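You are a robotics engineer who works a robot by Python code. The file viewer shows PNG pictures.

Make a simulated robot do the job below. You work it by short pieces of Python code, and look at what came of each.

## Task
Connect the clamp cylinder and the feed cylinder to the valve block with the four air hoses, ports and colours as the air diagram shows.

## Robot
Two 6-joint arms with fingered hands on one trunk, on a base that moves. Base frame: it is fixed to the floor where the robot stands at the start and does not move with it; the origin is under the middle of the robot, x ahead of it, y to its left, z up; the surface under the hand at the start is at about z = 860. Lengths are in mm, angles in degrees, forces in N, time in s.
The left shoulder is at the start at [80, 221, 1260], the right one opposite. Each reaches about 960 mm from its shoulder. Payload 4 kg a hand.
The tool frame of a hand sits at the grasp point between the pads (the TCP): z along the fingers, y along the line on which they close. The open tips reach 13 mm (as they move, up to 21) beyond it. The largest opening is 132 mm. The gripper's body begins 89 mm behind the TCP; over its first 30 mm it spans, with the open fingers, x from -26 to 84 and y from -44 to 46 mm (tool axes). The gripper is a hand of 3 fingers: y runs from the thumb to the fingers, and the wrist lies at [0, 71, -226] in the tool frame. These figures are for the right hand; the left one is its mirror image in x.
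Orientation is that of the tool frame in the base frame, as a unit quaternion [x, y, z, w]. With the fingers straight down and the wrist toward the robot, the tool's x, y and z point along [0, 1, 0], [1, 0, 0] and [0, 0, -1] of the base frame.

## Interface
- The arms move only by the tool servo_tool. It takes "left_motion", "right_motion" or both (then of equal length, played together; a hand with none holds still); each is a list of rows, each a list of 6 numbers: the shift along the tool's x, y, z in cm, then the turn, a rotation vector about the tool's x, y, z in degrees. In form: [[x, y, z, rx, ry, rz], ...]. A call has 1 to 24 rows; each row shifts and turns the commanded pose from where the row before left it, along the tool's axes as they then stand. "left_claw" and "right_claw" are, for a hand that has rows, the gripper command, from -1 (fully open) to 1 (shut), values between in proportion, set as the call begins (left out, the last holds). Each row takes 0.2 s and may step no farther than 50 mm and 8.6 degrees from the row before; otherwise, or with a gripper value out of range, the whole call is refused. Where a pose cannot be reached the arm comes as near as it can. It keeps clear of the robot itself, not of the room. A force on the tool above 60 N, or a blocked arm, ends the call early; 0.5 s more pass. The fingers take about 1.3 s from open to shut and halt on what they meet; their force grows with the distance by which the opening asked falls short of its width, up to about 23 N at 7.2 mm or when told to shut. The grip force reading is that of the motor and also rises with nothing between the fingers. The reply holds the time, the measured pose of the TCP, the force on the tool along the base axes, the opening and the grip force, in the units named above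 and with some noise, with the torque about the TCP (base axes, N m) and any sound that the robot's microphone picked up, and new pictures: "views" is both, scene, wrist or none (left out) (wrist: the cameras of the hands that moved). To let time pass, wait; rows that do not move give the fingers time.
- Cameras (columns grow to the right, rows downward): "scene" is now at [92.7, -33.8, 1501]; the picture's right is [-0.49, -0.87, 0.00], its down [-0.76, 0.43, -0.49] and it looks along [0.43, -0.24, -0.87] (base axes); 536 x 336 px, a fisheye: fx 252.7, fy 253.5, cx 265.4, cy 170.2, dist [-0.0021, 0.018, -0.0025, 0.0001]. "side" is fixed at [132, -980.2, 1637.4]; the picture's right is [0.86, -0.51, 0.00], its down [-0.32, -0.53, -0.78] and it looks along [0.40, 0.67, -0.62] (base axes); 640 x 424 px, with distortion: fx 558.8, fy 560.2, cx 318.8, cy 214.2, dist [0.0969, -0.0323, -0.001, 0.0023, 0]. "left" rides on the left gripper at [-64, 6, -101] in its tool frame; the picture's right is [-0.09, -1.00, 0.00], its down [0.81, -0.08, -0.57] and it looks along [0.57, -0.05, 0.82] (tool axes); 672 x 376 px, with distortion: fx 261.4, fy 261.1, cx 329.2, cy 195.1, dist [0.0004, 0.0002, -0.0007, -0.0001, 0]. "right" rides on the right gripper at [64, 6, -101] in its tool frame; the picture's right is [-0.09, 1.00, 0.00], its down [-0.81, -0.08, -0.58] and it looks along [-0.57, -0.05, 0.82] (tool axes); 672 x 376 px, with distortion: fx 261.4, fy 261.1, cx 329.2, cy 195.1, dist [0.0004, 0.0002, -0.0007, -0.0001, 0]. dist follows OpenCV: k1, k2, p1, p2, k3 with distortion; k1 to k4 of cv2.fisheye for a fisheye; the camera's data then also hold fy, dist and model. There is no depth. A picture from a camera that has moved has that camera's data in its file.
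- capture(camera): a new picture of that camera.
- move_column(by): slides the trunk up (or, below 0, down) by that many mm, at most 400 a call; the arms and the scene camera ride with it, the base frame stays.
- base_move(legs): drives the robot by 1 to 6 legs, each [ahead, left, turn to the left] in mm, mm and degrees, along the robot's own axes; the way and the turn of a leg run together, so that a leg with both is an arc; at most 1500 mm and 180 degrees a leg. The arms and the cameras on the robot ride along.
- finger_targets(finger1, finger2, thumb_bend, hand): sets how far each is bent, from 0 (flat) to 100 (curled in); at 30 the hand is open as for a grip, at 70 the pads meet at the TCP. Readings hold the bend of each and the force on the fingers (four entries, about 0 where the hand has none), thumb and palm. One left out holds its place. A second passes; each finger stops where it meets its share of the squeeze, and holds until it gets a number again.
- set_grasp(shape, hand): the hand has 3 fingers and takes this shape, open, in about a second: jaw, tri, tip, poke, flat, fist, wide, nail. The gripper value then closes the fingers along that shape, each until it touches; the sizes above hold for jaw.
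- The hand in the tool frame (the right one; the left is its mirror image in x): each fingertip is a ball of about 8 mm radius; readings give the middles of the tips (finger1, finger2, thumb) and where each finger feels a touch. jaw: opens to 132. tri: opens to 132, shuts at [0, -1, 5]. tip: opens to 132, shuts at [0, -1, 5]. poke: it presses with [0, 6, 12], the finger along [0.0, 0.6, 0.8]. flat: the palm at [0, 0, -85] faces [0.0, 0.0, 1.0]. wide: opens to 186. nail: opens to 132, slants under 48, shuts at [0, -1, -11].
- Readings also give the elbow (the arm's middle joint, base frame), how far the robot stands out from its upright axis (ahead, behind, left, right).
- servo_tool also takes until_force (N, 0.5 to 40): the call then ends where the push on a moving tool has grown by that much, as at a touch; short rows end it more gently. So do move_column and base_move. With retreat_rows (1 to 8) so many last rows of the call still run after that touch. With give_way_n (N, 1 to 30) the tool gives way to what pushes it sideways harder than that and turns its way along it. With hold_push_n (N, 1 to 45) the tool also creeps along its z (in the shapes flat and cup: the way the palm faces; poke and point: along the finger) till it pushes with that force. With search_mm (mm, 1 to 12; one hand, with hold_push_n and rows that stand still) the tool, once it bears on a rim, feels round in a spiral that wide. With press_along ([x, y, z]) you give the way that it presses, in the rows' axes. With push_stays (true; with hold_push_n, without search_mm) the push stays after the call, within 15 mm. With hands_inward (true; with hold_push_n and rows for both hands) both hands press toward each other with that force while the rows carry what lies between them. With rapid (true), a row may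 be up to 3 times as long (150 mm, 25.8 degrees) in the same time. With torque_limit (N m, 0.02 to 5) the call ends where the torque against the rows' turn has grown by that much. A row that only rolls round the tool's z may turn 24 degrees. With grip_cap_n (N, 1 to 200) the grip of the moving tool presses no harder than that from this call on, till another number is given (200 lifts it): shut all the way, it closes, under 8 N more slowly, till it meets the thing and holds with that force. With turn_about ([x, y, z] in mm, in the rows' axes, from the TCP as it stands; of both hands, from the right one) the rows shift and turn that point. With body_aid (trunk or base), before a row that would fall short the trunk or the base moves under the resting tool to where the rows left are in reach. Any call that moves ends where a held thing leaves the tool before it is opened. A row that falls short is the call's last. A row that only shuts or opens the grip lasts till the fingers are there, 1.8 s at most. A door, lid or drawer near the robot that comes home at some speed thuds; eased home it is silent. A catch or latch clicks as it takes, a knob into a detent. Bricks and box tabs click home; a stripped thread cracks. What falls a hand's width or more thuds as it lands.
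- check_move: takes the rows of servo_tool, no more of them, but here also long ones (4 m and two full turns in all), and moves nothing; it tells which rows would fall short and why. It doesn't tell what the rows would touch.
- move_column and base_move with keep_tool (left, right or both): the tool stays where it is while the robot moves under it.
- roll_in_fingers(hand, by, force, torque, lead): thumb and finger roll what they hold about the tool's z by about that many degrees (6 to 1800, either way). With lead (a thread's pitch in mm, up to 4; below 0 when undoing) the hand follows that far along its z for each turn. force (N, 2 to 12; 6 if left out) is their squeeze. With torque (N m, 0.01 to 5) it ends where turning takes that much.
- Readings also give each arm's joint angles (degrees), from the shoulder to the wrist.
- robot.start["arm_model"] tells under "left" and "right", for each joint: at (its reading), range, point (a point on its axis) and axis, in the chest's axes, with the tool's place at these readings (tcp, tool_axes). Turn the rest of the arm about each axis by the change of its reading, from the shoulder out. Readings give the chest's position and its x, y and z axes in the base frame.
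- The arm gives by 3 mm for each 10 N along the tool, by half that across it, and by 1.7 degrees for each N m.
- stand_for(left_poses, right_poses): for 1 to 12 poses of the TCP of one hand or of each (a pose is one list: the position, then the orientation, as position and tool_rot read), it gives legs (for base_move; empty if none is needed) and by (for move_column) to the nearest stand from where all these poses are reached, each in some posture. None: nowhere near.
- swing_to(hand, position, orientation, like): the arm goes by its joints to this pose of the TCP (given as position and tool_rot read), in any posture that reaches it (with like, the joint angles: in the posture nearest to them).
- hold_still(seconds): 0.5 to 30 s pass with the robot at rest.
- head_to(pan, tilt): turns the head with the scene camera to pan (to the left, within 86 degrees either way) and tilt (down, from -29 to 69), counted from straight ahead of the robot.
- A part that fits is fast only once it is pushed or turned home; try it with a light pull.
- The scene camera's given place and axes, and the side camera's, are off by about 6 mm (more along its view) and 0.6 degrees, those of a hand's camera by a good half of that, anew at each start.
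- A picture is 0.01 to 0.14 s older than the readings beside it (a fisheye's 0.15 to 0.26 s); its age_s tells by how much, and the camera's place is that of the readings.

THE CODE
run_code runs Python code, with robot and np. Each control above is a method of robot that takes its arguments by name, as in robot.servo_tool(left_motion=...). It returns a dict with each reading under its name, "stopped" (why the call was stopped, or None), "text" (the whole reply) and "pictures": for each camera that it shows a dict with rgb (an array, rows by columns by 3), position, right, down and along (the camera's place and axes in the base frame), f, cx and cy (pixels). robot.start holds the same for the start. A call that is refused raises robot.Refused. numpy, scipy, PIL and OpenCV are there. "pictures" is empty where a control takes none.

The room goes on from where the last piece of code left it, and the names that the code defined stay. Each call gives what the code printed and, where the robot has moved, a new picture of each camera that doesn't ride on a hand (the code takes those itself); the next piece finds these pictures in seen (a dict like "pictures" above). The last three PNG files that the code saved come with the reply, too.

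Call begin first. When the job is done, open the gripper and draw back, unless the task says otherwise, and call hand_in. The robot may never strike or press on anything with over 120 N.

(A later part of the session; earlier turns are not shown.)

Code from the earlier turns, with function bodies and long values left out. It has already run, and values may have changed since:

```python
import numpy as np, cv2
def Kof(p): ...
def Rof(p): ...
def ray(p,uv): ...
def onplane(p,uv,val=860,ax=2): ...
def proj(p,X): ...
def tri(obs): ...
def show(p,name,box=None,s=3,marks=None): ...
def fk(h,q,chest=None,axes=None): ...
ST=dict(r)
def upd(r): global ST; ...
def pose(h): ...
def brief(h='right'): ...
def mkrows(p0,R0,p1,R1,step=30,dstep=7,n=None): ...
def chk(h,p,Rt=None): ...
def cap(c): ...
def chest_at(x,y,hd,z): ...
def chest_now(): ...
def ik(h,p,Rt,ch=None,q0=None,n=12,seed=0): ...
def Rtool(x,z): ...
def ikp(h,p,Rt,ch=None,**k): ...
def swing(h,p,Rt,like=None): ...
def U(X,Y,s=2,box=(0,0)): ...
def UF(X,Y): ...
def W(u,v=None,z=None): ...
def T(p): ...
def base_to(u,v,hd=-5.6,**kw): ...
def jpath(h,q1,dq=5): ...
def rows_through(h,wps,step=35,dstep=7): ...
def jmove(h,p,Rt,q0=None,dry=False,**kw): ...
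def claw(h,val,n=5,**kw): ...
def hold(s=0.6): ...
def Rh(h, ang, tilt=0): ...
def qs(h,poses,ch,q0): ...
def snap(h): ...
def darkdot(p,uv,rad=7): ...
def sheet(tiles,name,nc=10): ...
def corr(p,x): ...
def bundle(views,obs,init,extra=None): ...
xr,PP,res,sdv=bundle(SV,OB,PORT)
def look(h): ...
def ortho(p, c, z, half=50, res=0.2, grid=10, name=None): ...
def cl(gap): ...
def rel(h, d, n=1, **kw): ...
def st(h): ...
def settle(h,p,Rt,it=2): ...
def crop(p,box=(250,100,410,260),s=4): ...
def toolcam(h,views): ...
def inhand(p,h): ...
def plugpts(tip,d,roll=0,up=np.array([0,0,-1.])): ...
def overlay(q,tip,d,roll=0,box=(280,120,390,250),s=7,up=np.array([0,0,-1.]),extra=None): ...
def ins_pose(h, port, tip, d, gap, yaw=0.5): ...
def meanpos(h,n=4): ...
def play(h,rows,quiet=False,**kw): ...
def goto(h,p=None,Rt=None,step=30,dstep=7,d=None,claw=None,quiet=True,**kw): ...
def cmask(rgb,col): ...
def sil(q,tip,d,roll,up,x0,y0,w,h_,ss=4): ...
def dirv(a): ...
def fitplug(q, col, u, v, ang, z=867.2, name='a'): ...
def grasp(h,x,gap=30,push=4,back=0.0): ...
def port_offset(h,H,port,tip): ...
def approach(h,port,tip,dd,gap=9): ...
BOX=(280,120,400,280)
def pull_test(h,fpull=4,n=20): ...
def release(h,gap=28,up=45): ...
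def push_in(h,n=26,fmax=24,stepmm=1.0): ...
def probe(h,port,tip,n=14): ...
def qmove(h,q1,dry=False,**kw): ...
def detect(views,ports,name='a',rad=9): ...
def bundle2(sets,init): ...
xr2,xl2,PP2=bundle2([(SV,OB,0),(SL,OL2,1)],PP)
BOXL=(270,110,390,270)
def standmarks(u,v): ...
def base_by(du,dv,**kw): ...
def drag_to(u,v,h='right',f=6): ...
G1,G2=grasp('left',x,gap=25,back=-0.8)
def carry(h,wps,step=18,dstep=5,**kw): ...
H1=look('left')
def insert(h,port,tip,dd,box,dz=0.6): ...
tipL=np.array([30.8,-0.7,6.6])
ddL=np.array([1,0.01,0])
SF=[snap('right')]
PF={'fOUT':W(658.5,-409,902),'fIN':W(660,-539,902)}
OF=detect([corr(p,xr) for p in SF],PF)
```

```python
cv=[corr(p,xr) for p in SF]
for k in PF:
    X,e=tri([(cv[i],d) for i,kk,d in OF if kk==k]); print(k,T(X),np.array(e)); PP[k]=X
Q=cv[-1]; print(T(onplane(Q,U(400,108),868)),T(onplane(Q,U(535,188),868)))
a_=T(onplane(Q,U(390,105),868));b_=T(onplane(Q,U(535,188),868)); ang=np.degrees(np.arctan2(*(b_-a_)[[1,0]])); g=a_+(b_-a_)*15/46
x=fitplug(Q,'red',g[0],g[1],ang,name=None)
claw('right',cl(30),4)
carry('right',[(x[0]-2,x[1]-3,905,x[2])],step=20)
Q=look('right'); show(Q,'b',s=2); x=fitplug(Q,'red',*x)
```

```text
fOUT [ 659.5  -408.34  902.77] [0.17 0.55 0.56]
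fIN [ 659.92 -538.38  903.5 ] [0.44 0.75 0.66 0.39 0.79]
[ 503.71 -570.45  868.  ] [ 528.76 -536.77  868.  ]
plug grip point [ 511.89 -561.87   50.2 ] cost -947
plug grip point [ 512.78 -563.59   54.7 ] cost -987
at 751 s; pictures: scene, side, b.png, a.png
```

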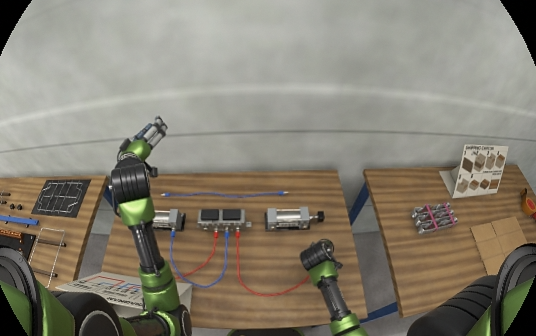

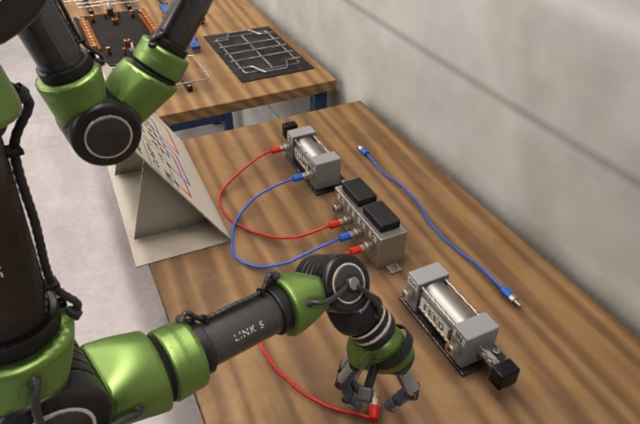

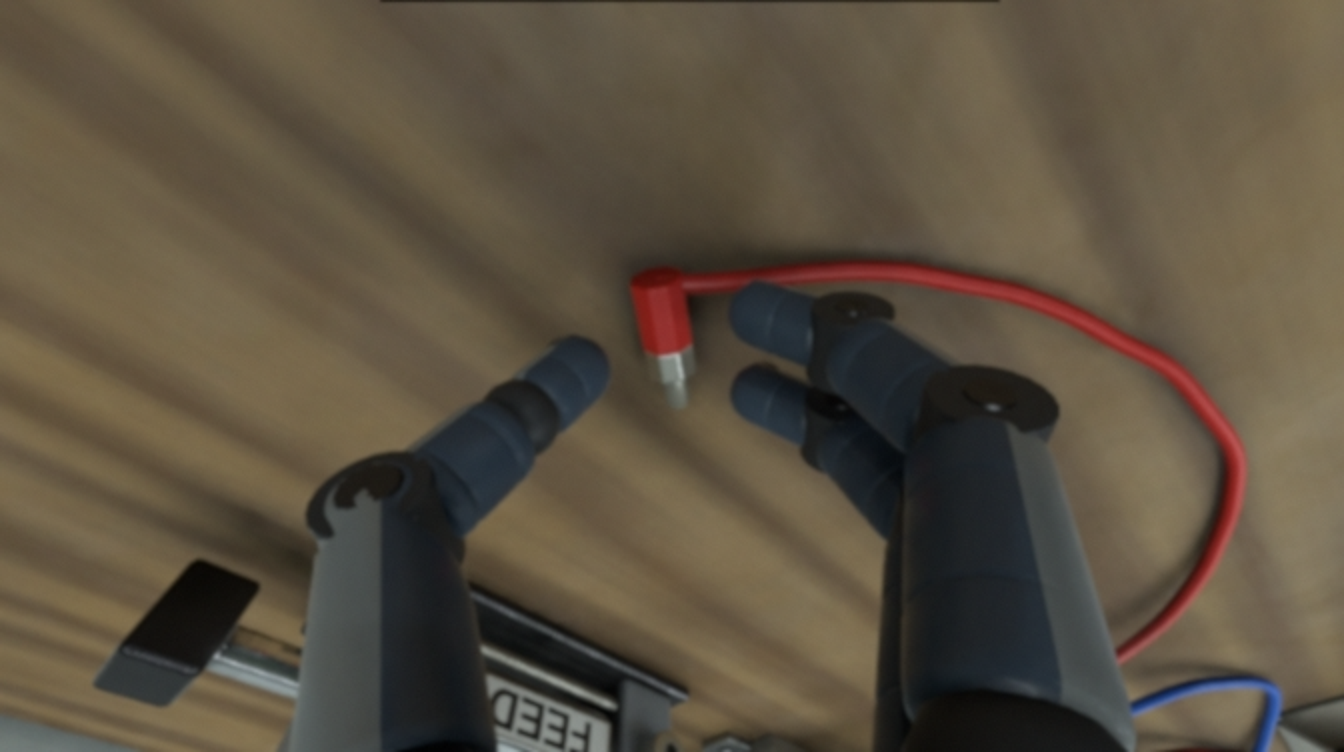

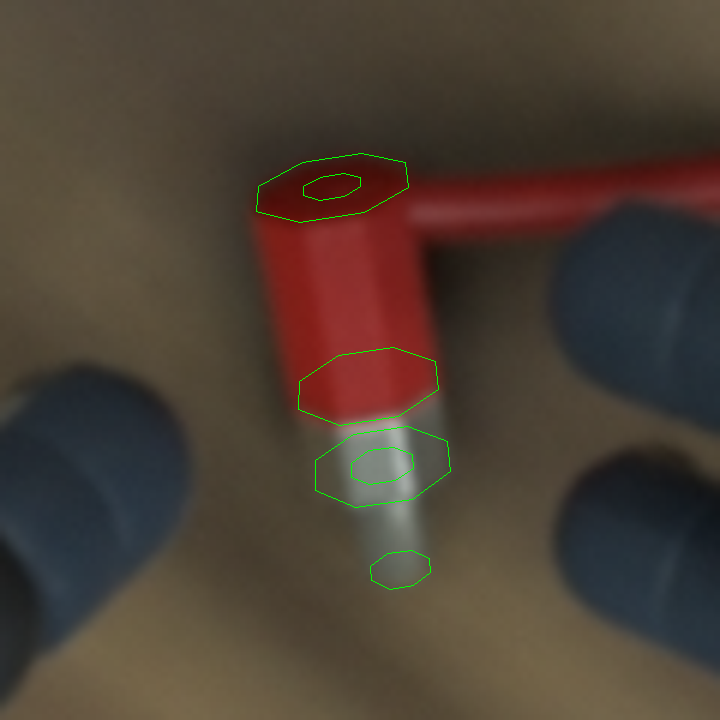

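```python
g=W(x[0],x[1],0)+11*dirv(x[2]); Rt=Rh('right',x[2])
goto('right',g+[0,0,890],Rt,claw=cl(28),step=15); hold(0.5)
goto('right',g+[0,0,876],Rt,step=4,until_force=3); st('right')
claw('right',cl(10),6,grip_cap_n=8); st('right'); Q=look('right'); ims=[crop(Q,(250,100,410,260),4)]
piv=W(x[0],x[1],0)-12*dirv(x[2])
wps=[(piv+23*dirv(a)+[0,0,878],Rh('right',a)) for a in np.linspace(x[2],-10,7)[1:]]
print(qs('right',wps,chest_now(),ST['right_joint angles']))
```

```text
right T [ 519.1  -553.59  875.7 ] F [-0.61  0.04  0.6 ] M [ 0.02  0.   -0.03] gap 27.4 gf 0.1
  right T [ 519.09 -553.49  875.5 ] F [-0.05 -0.51 -0.1 ] M [ 0.02 -0.03  0.01] gap 12.1 gf 6.7
['88/-64/-105', '86/-71/-96', '84/-78/-88', '82/-84/-80', '79/-90/-73', '77/-96/-65']
at 756 s; pictures: scene, side
```

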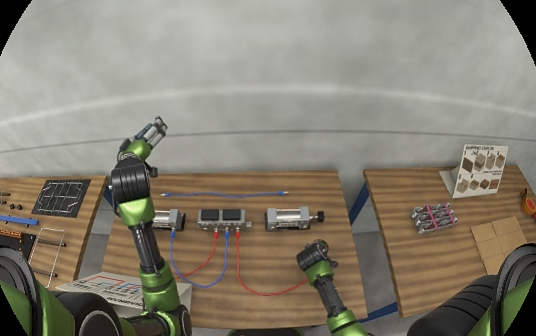

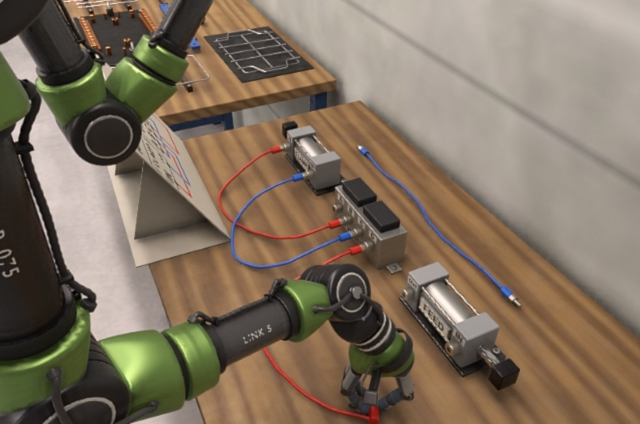

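```python
play('right',rows_through('right',[(g+[0,0,878],Rt)]+wps,step=6,dstep=4),quiet=True)
Q=look('right'); ims.append(crop(Q,(250,100,410,260),4))
rel('right',[0,0,-2],n=2); claw('right',cl(30),5,grip_cap_n=200); rel('right',[-8,0,28],n=4)
Q=look('right'); sheet(ims,'c',2); show(Q,'b',s=2)
gp=T(piv+12*dirv(-10)); x=fitplug(Q,'red',gp[0],gp[1],-10)
```

```text
plug grip point [ 508.27 -580.39    9.36] cost -1131
at 766 s; pictures: scene, side, c.png, b.png, a.png
```

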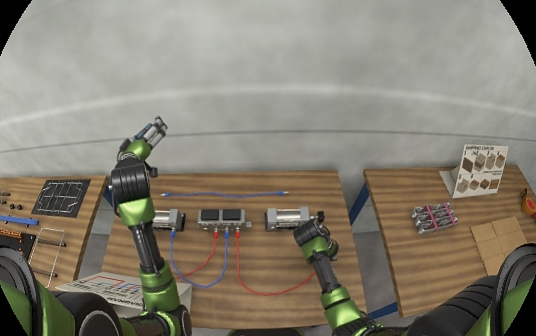

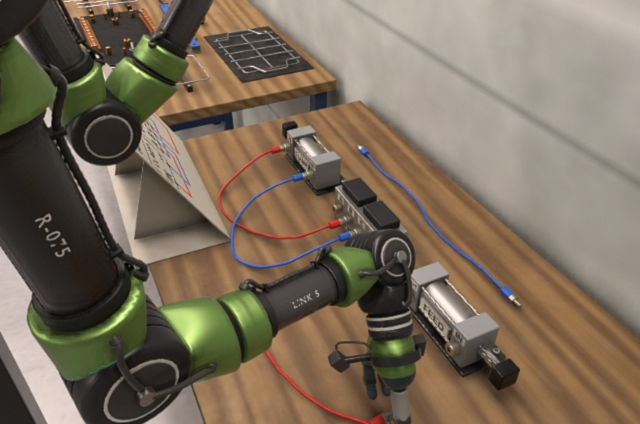

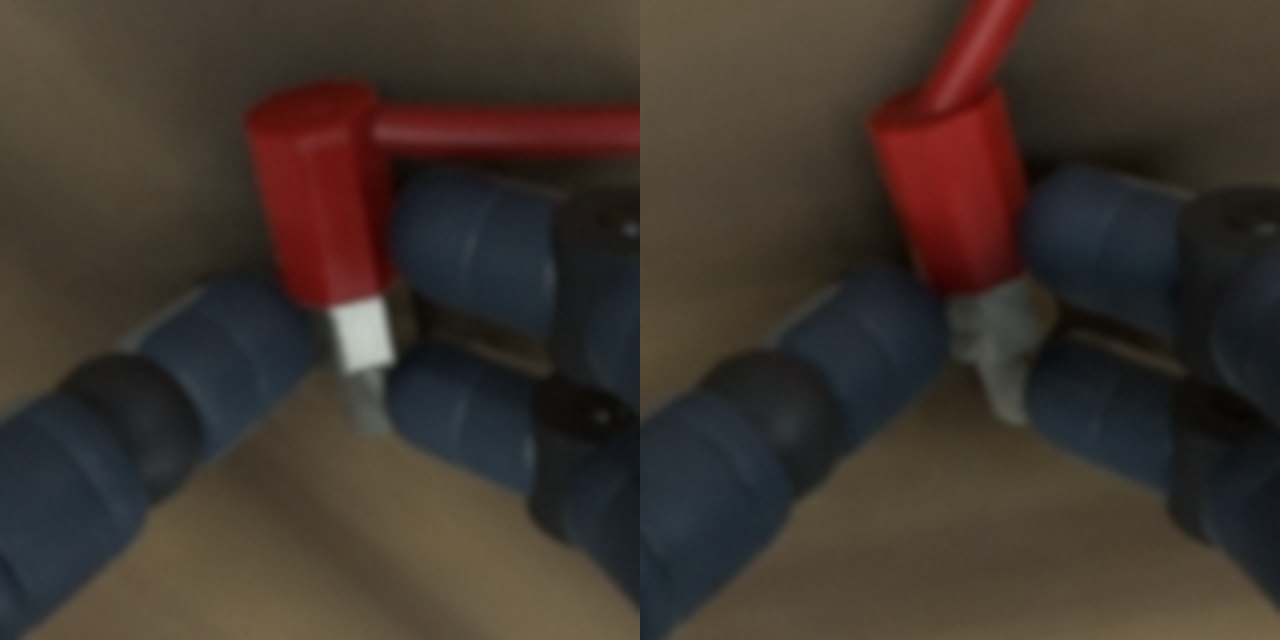

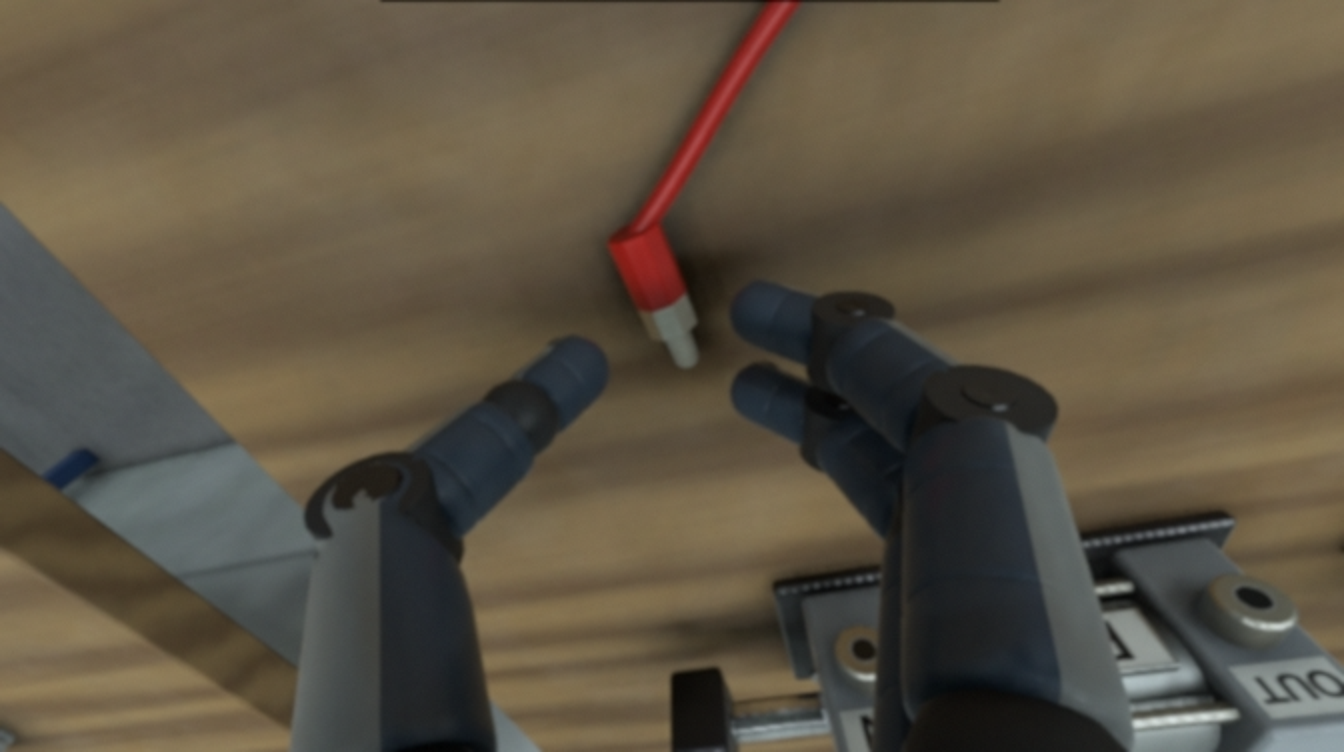

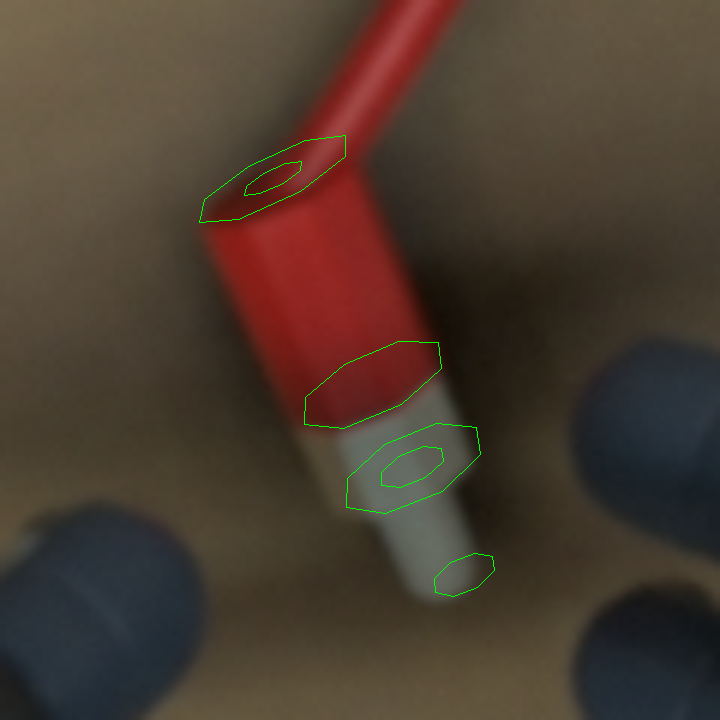

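```python
x[2]=5.5
carry('right',[(x[0]-2,x[1],903,x[2])],step=20)
Q=look('right'); x2=fitplug(Q,'red',*x,name='b'); x[:2]=x2[:2]; x[2]=0.5*(x[2]+x2[2])
G1,G2=grasp('right',x,gap=28,back=-0.5)
tip=np.array([-31,1,7.0]); dd=np.array([-1,0,0.])
sheet([overlay(inhand(g,'right'),tip,dd,0,box=BOX,s=6) for g in (G1,G2)],'a',2)
```

```text
plug grip point [ 507.49 -580.11    5.72] cost -1009
  right T [ 508.26 -579.37  873.8 ] F [-0.79  0.93  3.1 ] M [ 0.02  0.06 -0.02] gap 28.8 gf 0.0
  right T [ 507.67 -579.53  873.6 ] F [-1.26 -0.43  8.2 ] M [0.   0.06 0.02] gap 15.9 gf 1.2
  right T [ 507.88 -579.61  873.6 ] F [-0.45  0.46  3.8 ] M [ 0.06 -0.    0.02] gap 14.4 gf 23.2
[[12.1, 12.9, 4.7], [-11.7, 12.7, 5.0], [-0.1, -12.4, 1.8]] [9.9, 12.3, 0.0, 0.0, 20.3, 0.0]
  right T [ 507.49 -580.75  901.3 ] F [0.57 0.36 0.2 ] M [-0.01 -0.01  0.  ] gap 14.4 gf 22.9
[[12.1, 12.9, 4.7], [-11.7, 12.7, 5.0], [-0.1, -12.4, 1.8]] [8.8, 10.6, 0.1, 0.1, 20.3, 0.1]
at 778 s; pictures: scene, side, b.png, a.png
```

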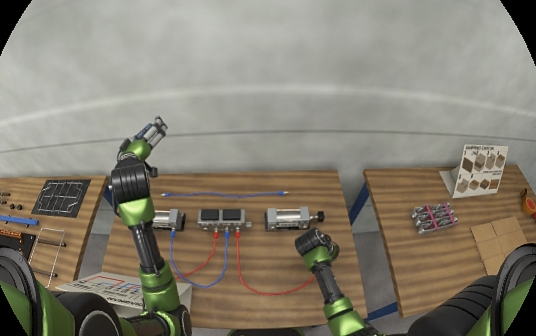

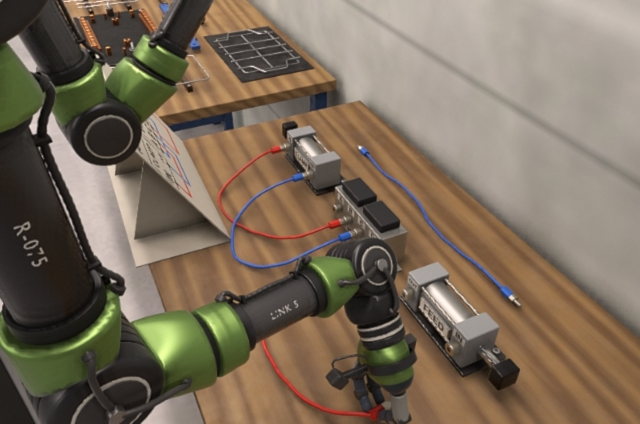

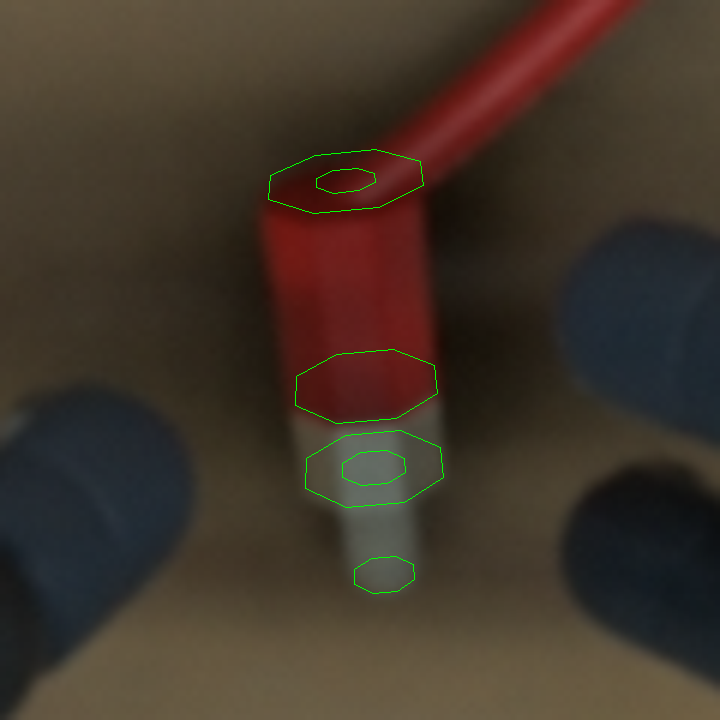

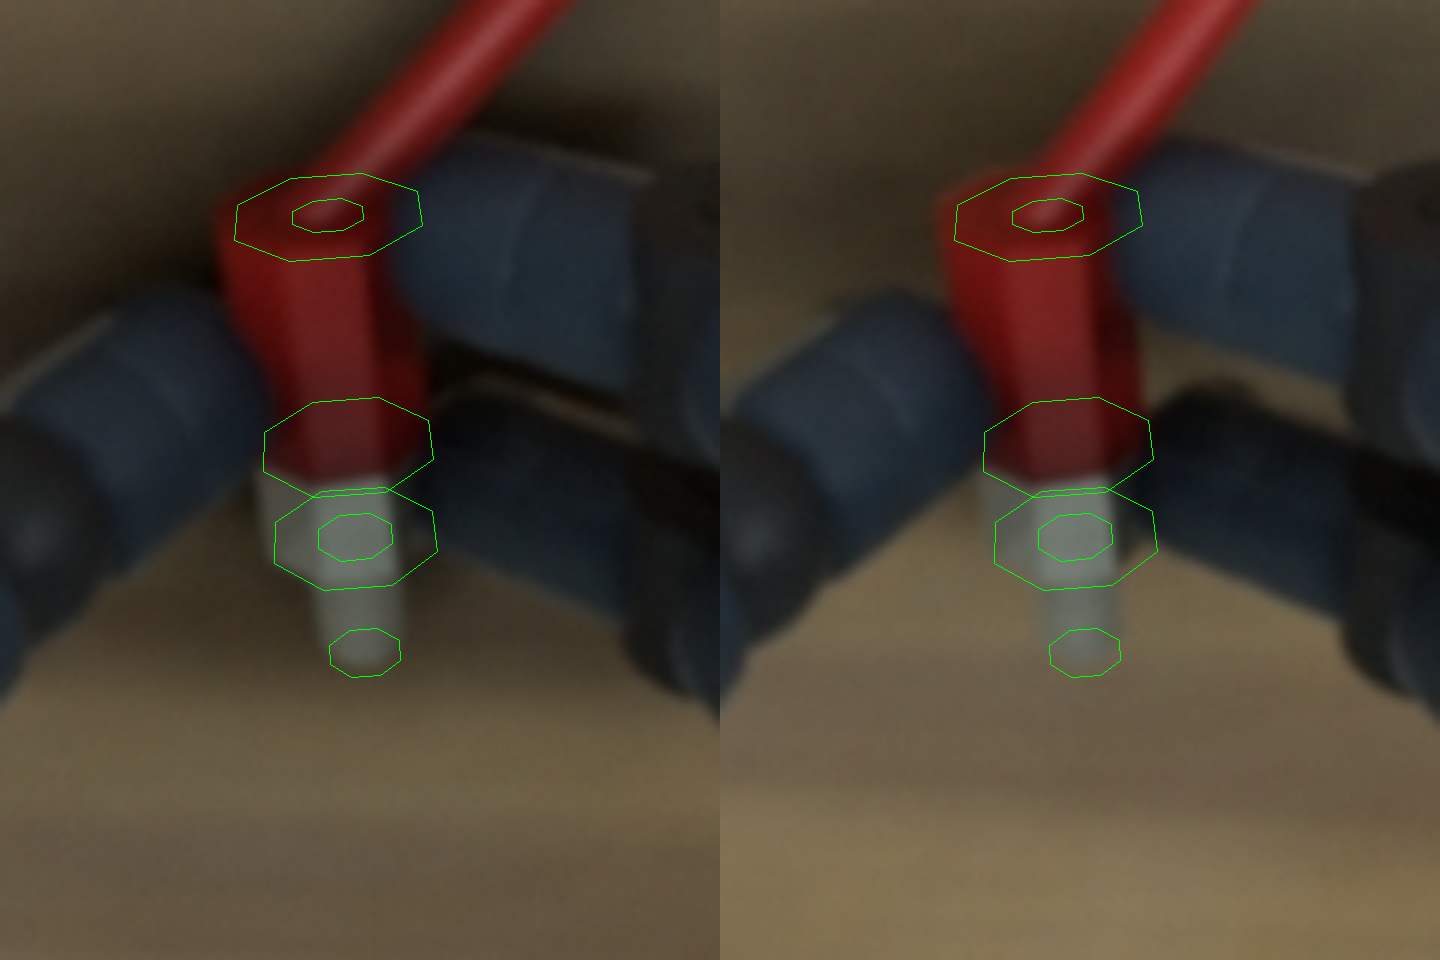

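```python
carry('right',[(540,-565,900,0)],step=12)
goto('right',W(540,-565,879),Rh('right',0),step=6)
rel('right',[0,0,-8],n=8,until_force=2.5); st('right')
claw('right',cl(28),5); rel('right',[0,0,22],n=3)
Q=look('right'); x=fitplug(Q,'red',539,-565,1,name='b')
```

```text
>> ["stopped in row 8 (right hand): the force on the tool changed by as much as was asked; the commanded pose now lies on the row's line, as far along as the tool got"]
  right T [ 541.97 -563.5   874.5 ] F [ 0.27  0.33 -0.9 ] M [-0.04 -0.01  0.01] gap 14.4 gf 23.2
plug grip point [ 529.93 -567.02   28.76] cost -1231
at 787 s; pictures: scene, side, b.png
```

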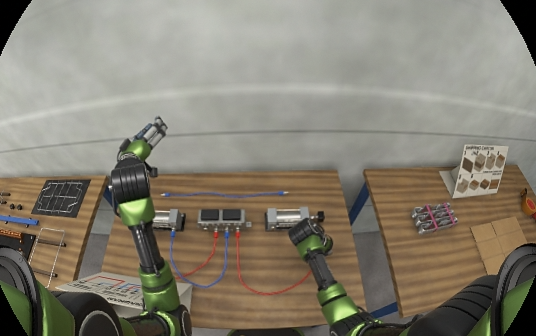

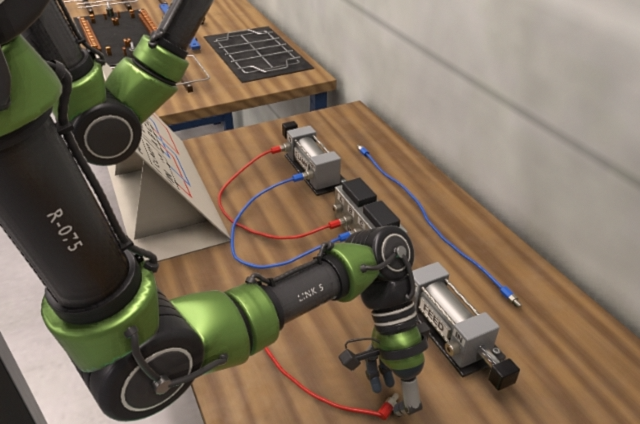

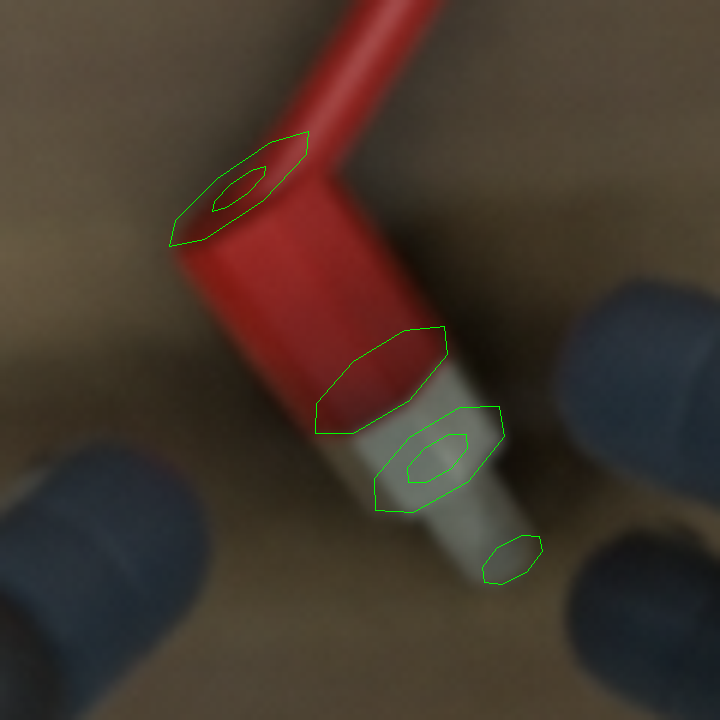

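```python
carry('right',[(x[0]-2,x[1]-1,900,22)],step=20)
Q=look('right'); x=fitplug(Q,'red',x[0],x[1],26,name='b'); x[2]-=6
G1,G2=grasp('right',x,gap=32,back=1.2)
sheet([overlay(inhand(g,'right'),tip,dd,0,box=BOX,s=6) for g in (G1,G2)],'a',2)
```

```text
plug grip point [ 531.03 -569.36   27.31] cost -1067
  right T [ 529.79 -569.42  874.4 ] F [-1.15  0.49  4.8 ] M [ 0.   -0.02 -0.02] gap 30.9 gf 0.0
  right T [ 529.1  -569.49  873.5 ] F [-0.45 -0.55  5.8 ] M [ 0.02 -0.01  0.  ] gap 16.5 gf 2.2
  right T [ 529.17 -569.18  873.4 ] F [-1.31  2.08  4.4 ] M [ 0.1  -0.03  0.01] gap 15.8 gf 23.0
[[12.3, 13.5, 3.8], [-12.0, 14.2, 4.4], [-0.7, -11.6, 2.2]] [7.9, 14.3, 0.0, 0.0, 19.8, 0.0]
  right T [ 528.75 -569.02  901.  ] F [ 0.04 -0.4  -0.3 ] M [ 0.02  0.02 -0.02] gap 15.5 gf 22.7
[[12.3, 13.5, 3.8], [-12.3, 13.5, 5.0], [-0.7, -11.6, 2.2]] [8.4, 10.1, 0.0, 0.0, 19.7, 0.0]
at 799 s; pictures: scene, side, b.png, a.png
```

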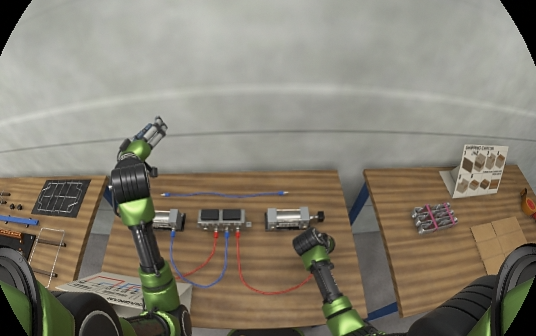

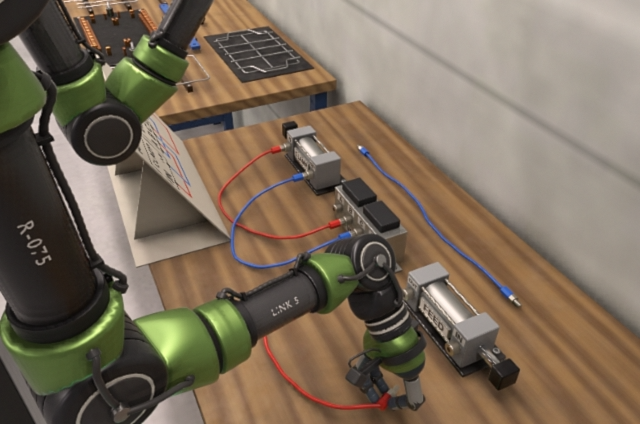

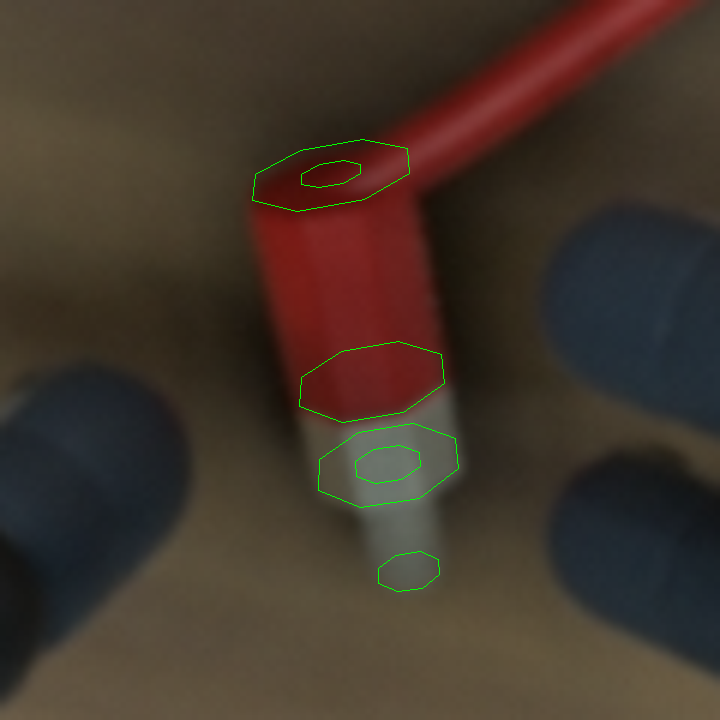

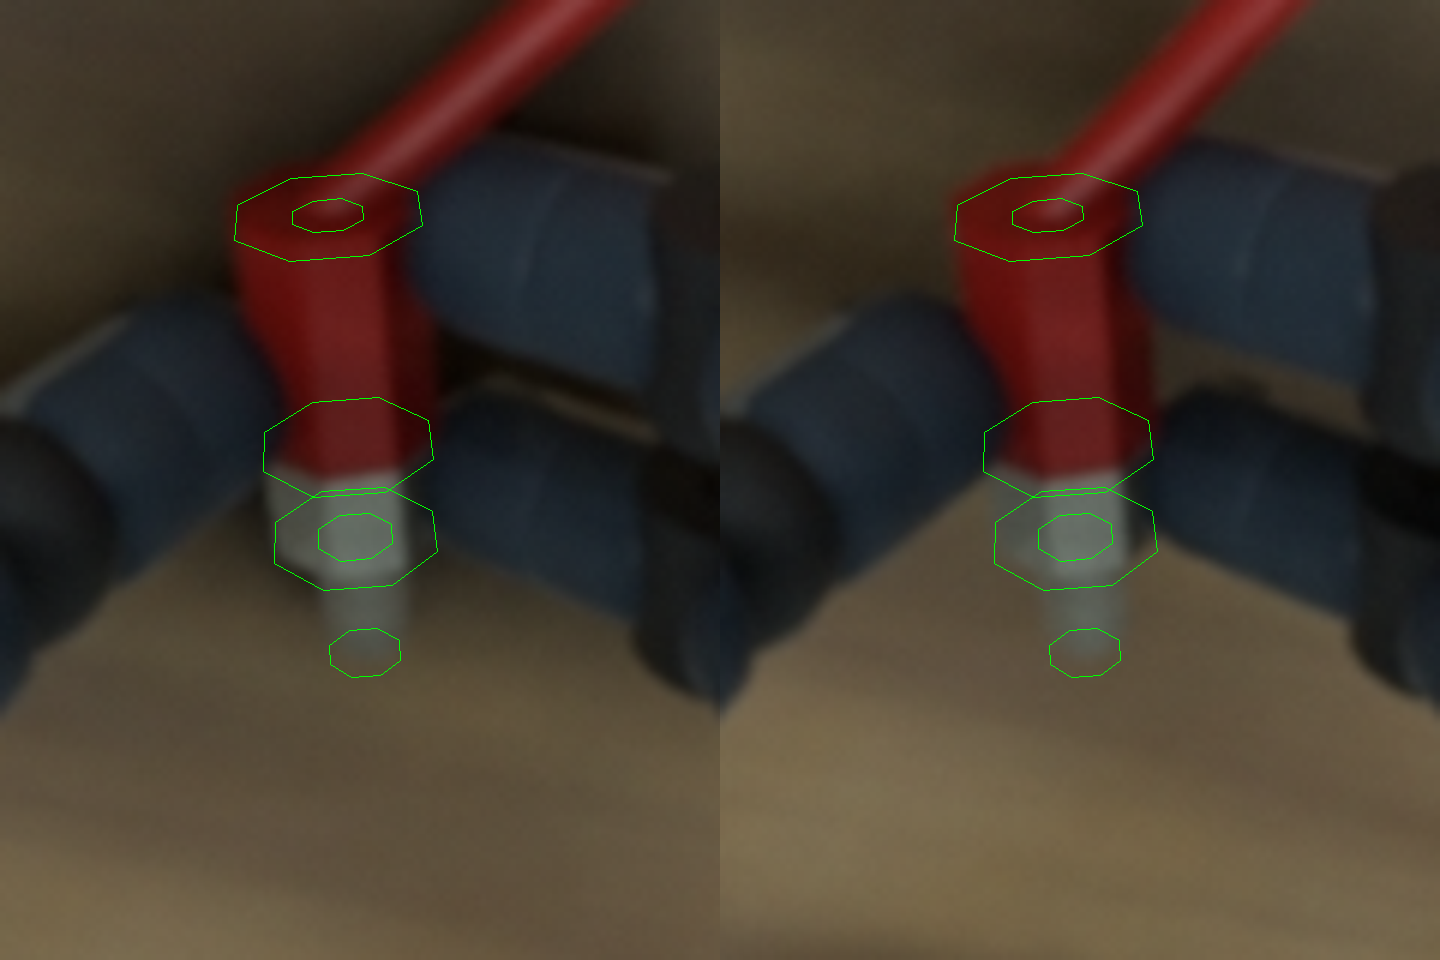

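```python
print(qs('right',[(W(515,-585,z),Rh('right',a)) for a in (-35,-45) for z in (875,905)],chest_now(),ST['right_joint angles']))
carry('right',[(515,-585,892,-35)],step=8,dstep=4); Q=look('right'); show(Q,'c',s=2)
goto('right',W(515,-585,879),Rh('right',-35),step=6)
rel('right',[0,0,-8],n=8,until_force=2.5); st('right')
claw('right',cl(28),5); rel('right',[0,0,22],n=3)
Q=look('right'); x=fitplug(Q,'red',513,-584,-35,name='b')
```

```text
['75/-107/-47', '81/-111/-50', '73/-110/-39', 'none']
  >> ["stopped in row 7 (right hand): the force on the tool changed by as much as was asked; the commanded pose now lies on the row's line, as far along as the tool got"]
  right T [ 514.31 -584.7   874.4 ] F [ 0.11 -1.09  0.2 ] M [ 0.01 -0.02 -0.01] gap 15.4 gf 22.9
plug grip point [ 509.82 -585.75  -37.43] cost -1173
at 810 s; pictures: scene, side, c.png, b.png
```

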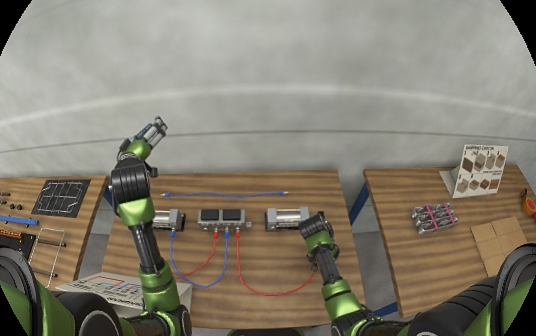

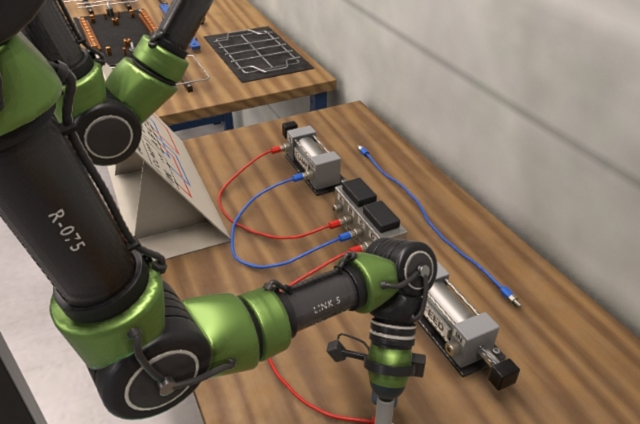

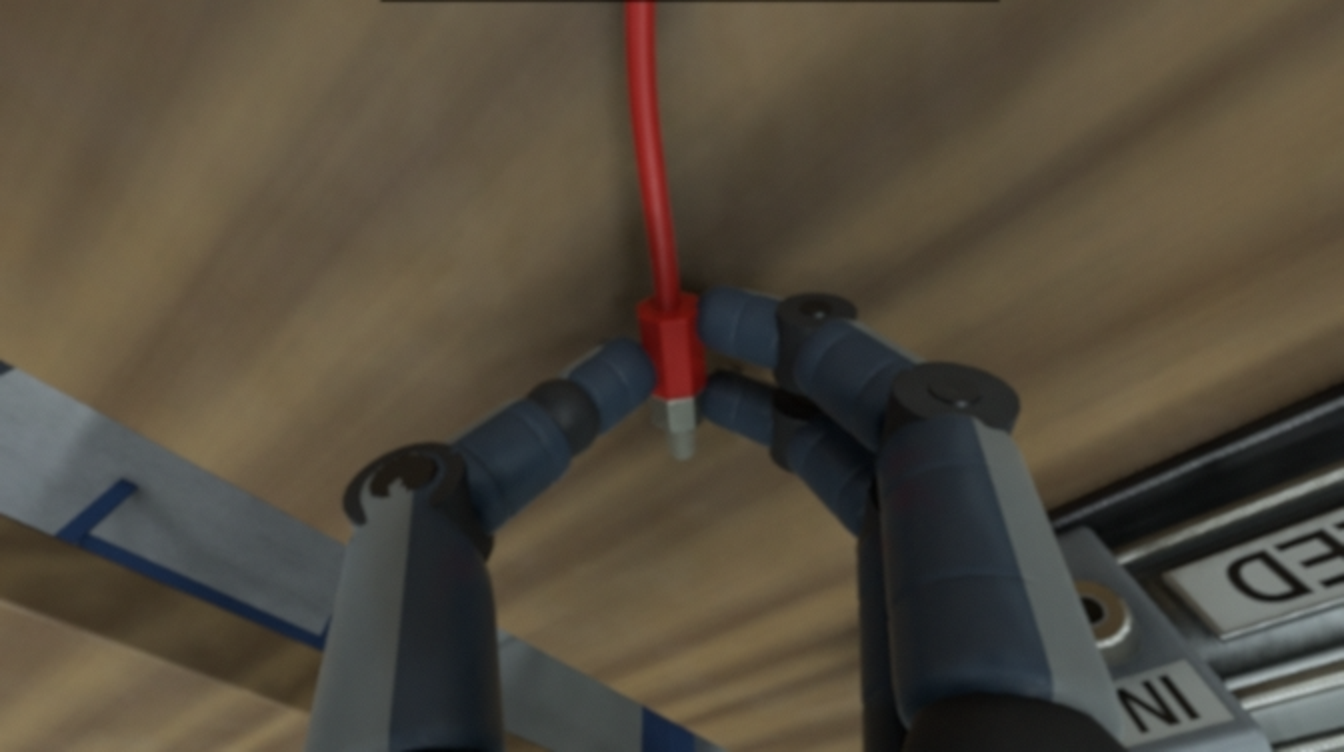

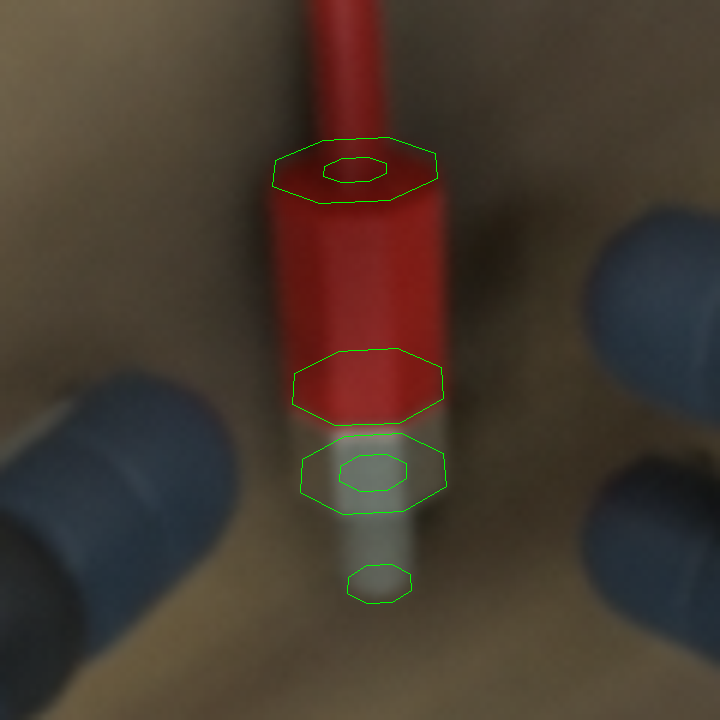

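```python
G1,G2=grasp('right',x,gap=28,back=0.5)
carry('right',[(560,-550,912,-10),(590,-540,912,0)],step=10,dstep=4); H1=look('right')
sheet([overlay(inhand(g,'right'),tip,dd,0,box=BOX,s=6) for g in (G2,H1)],'a',2); show(H1,'b',s=2)
```

```text
right T [ 510.44 -584.18  874.9 ] F [-0.16 -0.42  4.4 ] M [-0.11  0.08 -0.02] gap 27.5 gf 0.1
  right T [ 510.53 -584.07  874.6 ] F [0.07 2.32 5.7 ] M [-0.06  0.06 -0.02] gap 16.8 gf 0.1
  right T [ 508.6  -584.86  874.5 ] F [ 0.13 -1.29  3.7 ] M [ 0.06 -0.03 -0.02] gap 12.7 gf 22.6
[[11.2, 13.7, 4.5], [-12.5, 13.0, 5.0], [-0.5, -13.5, 3.0]] [13.2, 13.8, 0.0, 0.0, 23.2, 0.0]
  right T [ 510.43 -584.08  902.1 ] F [-0.11  1.09  0.7 ] M [ 0.02 -0.01 -0.01] gap 12.6 gf 23.1
[[11.2, 13.7, 4.5], [-12.5, 13.0, 5.0], [-0.5, -13.5, 3.0]] [11.4, 11.3, 0.0, 0.1, 22.7, 0.1]
at 823 s; pictures: scene, side, a.png, b.png
```

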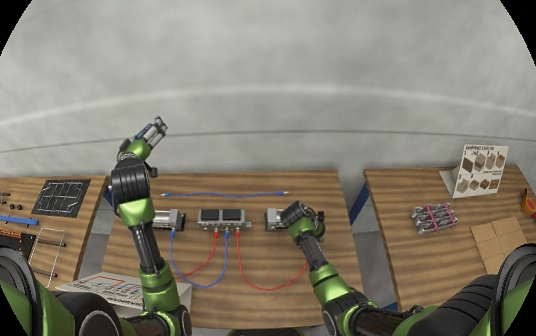

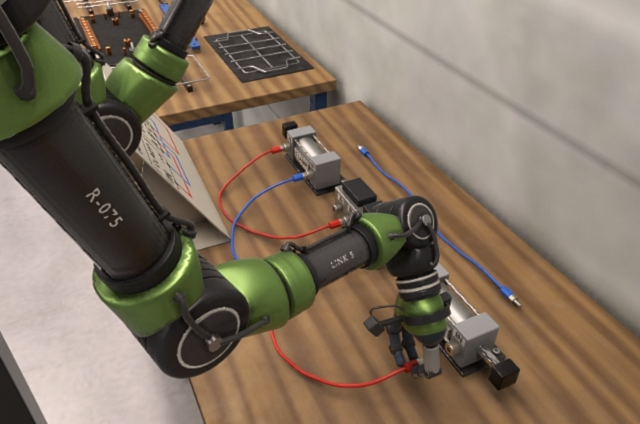

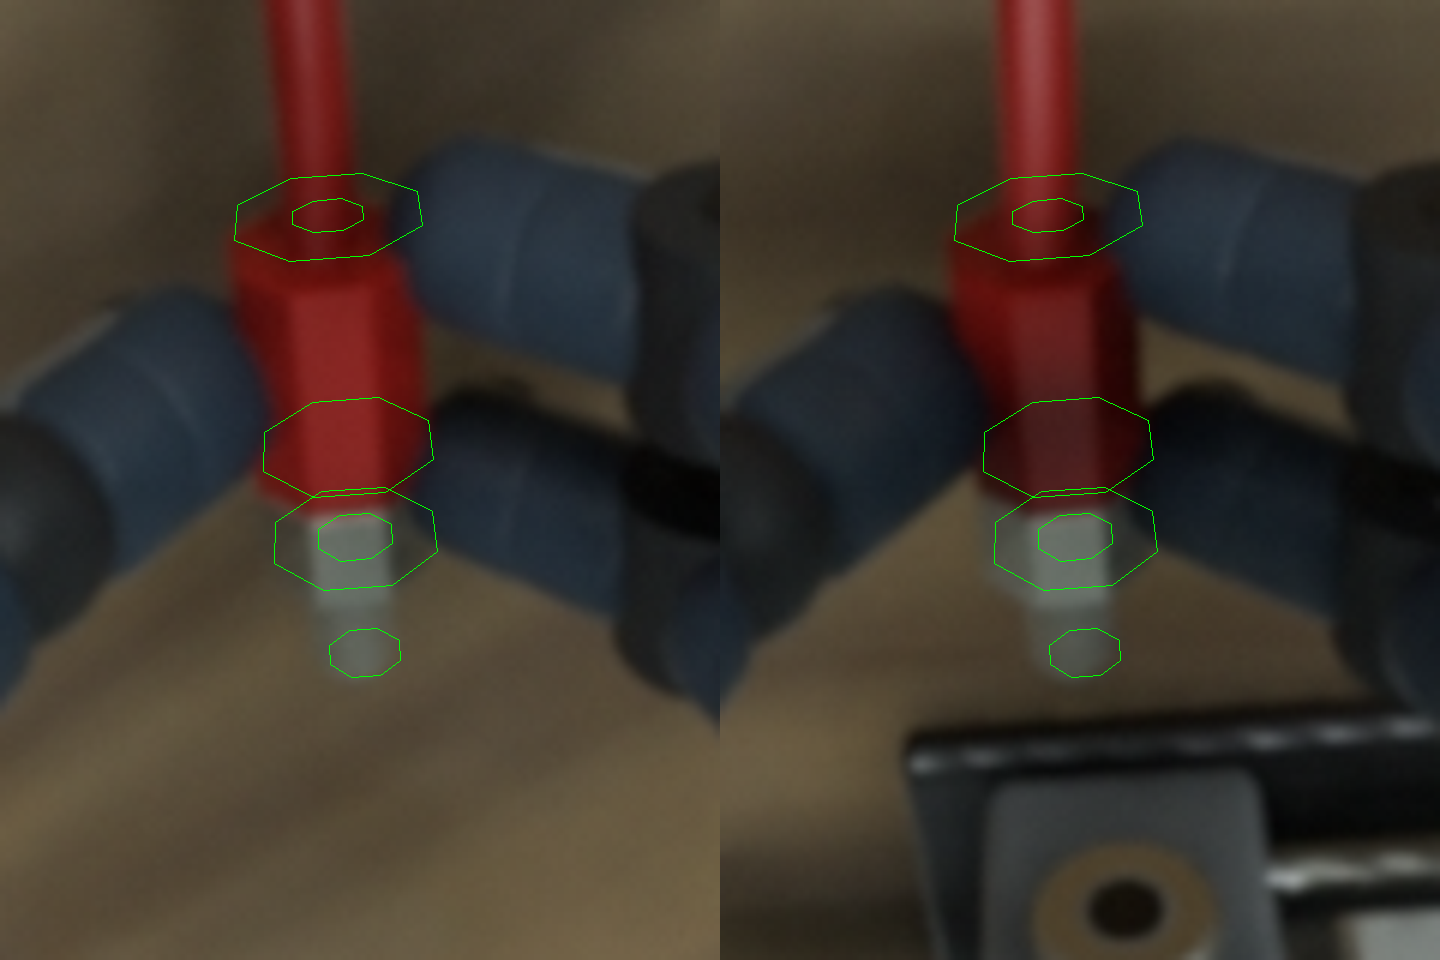

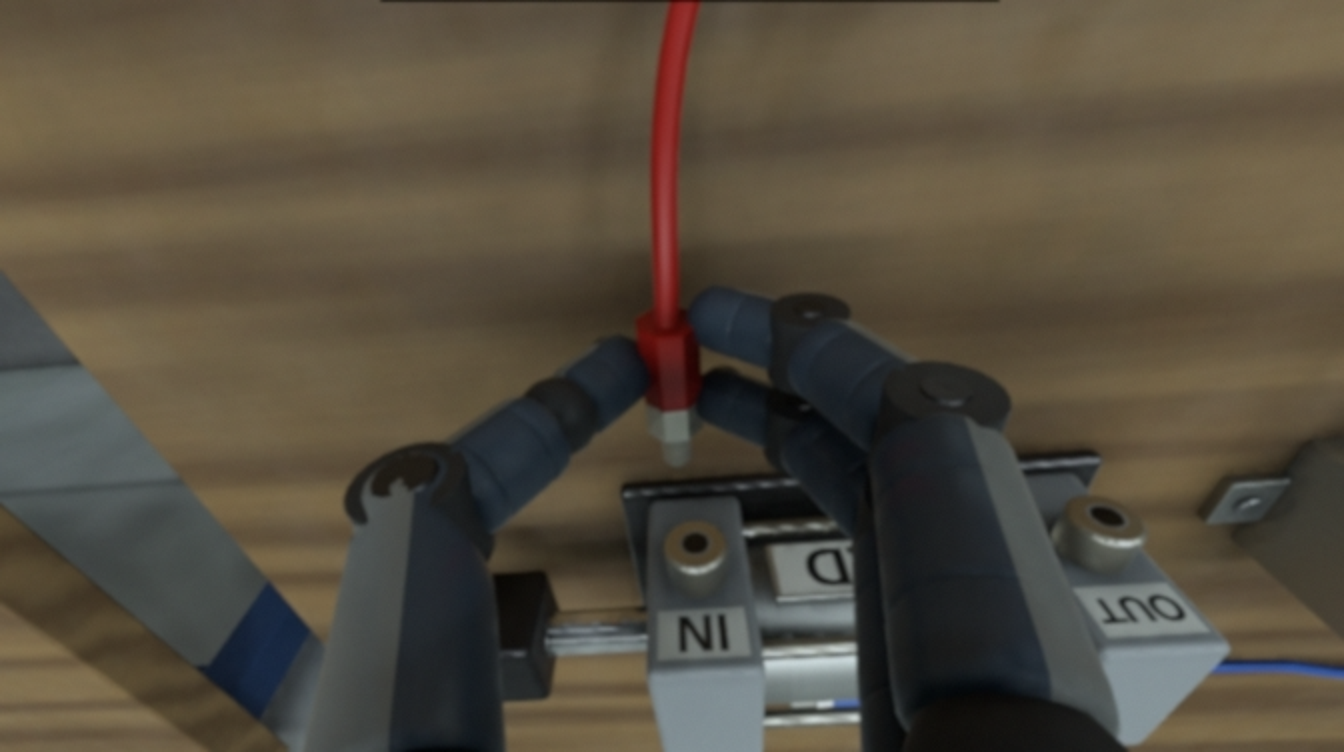

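```python
cands=[(np.array([-33,-0.3,7.0]),np.array([-1,0,0.])),(np.array([-33,-0.3,8.0]),np.array([-1,0,0.04])),(np.array([-32.5,-0.3,7.6]),np.array([-1,0,0.06]))]
sheet([overlay(inhand(H1,'right'),t_,d_,0,box=(305,140,375,245),s=7) for t_,d_ in cands]+[overlay(inhand(G1,'right'),*cands[0],0,box=(305,140,375,245),s=7)],'a',4)
```

```text
at 823 s; pictures: a.png
```

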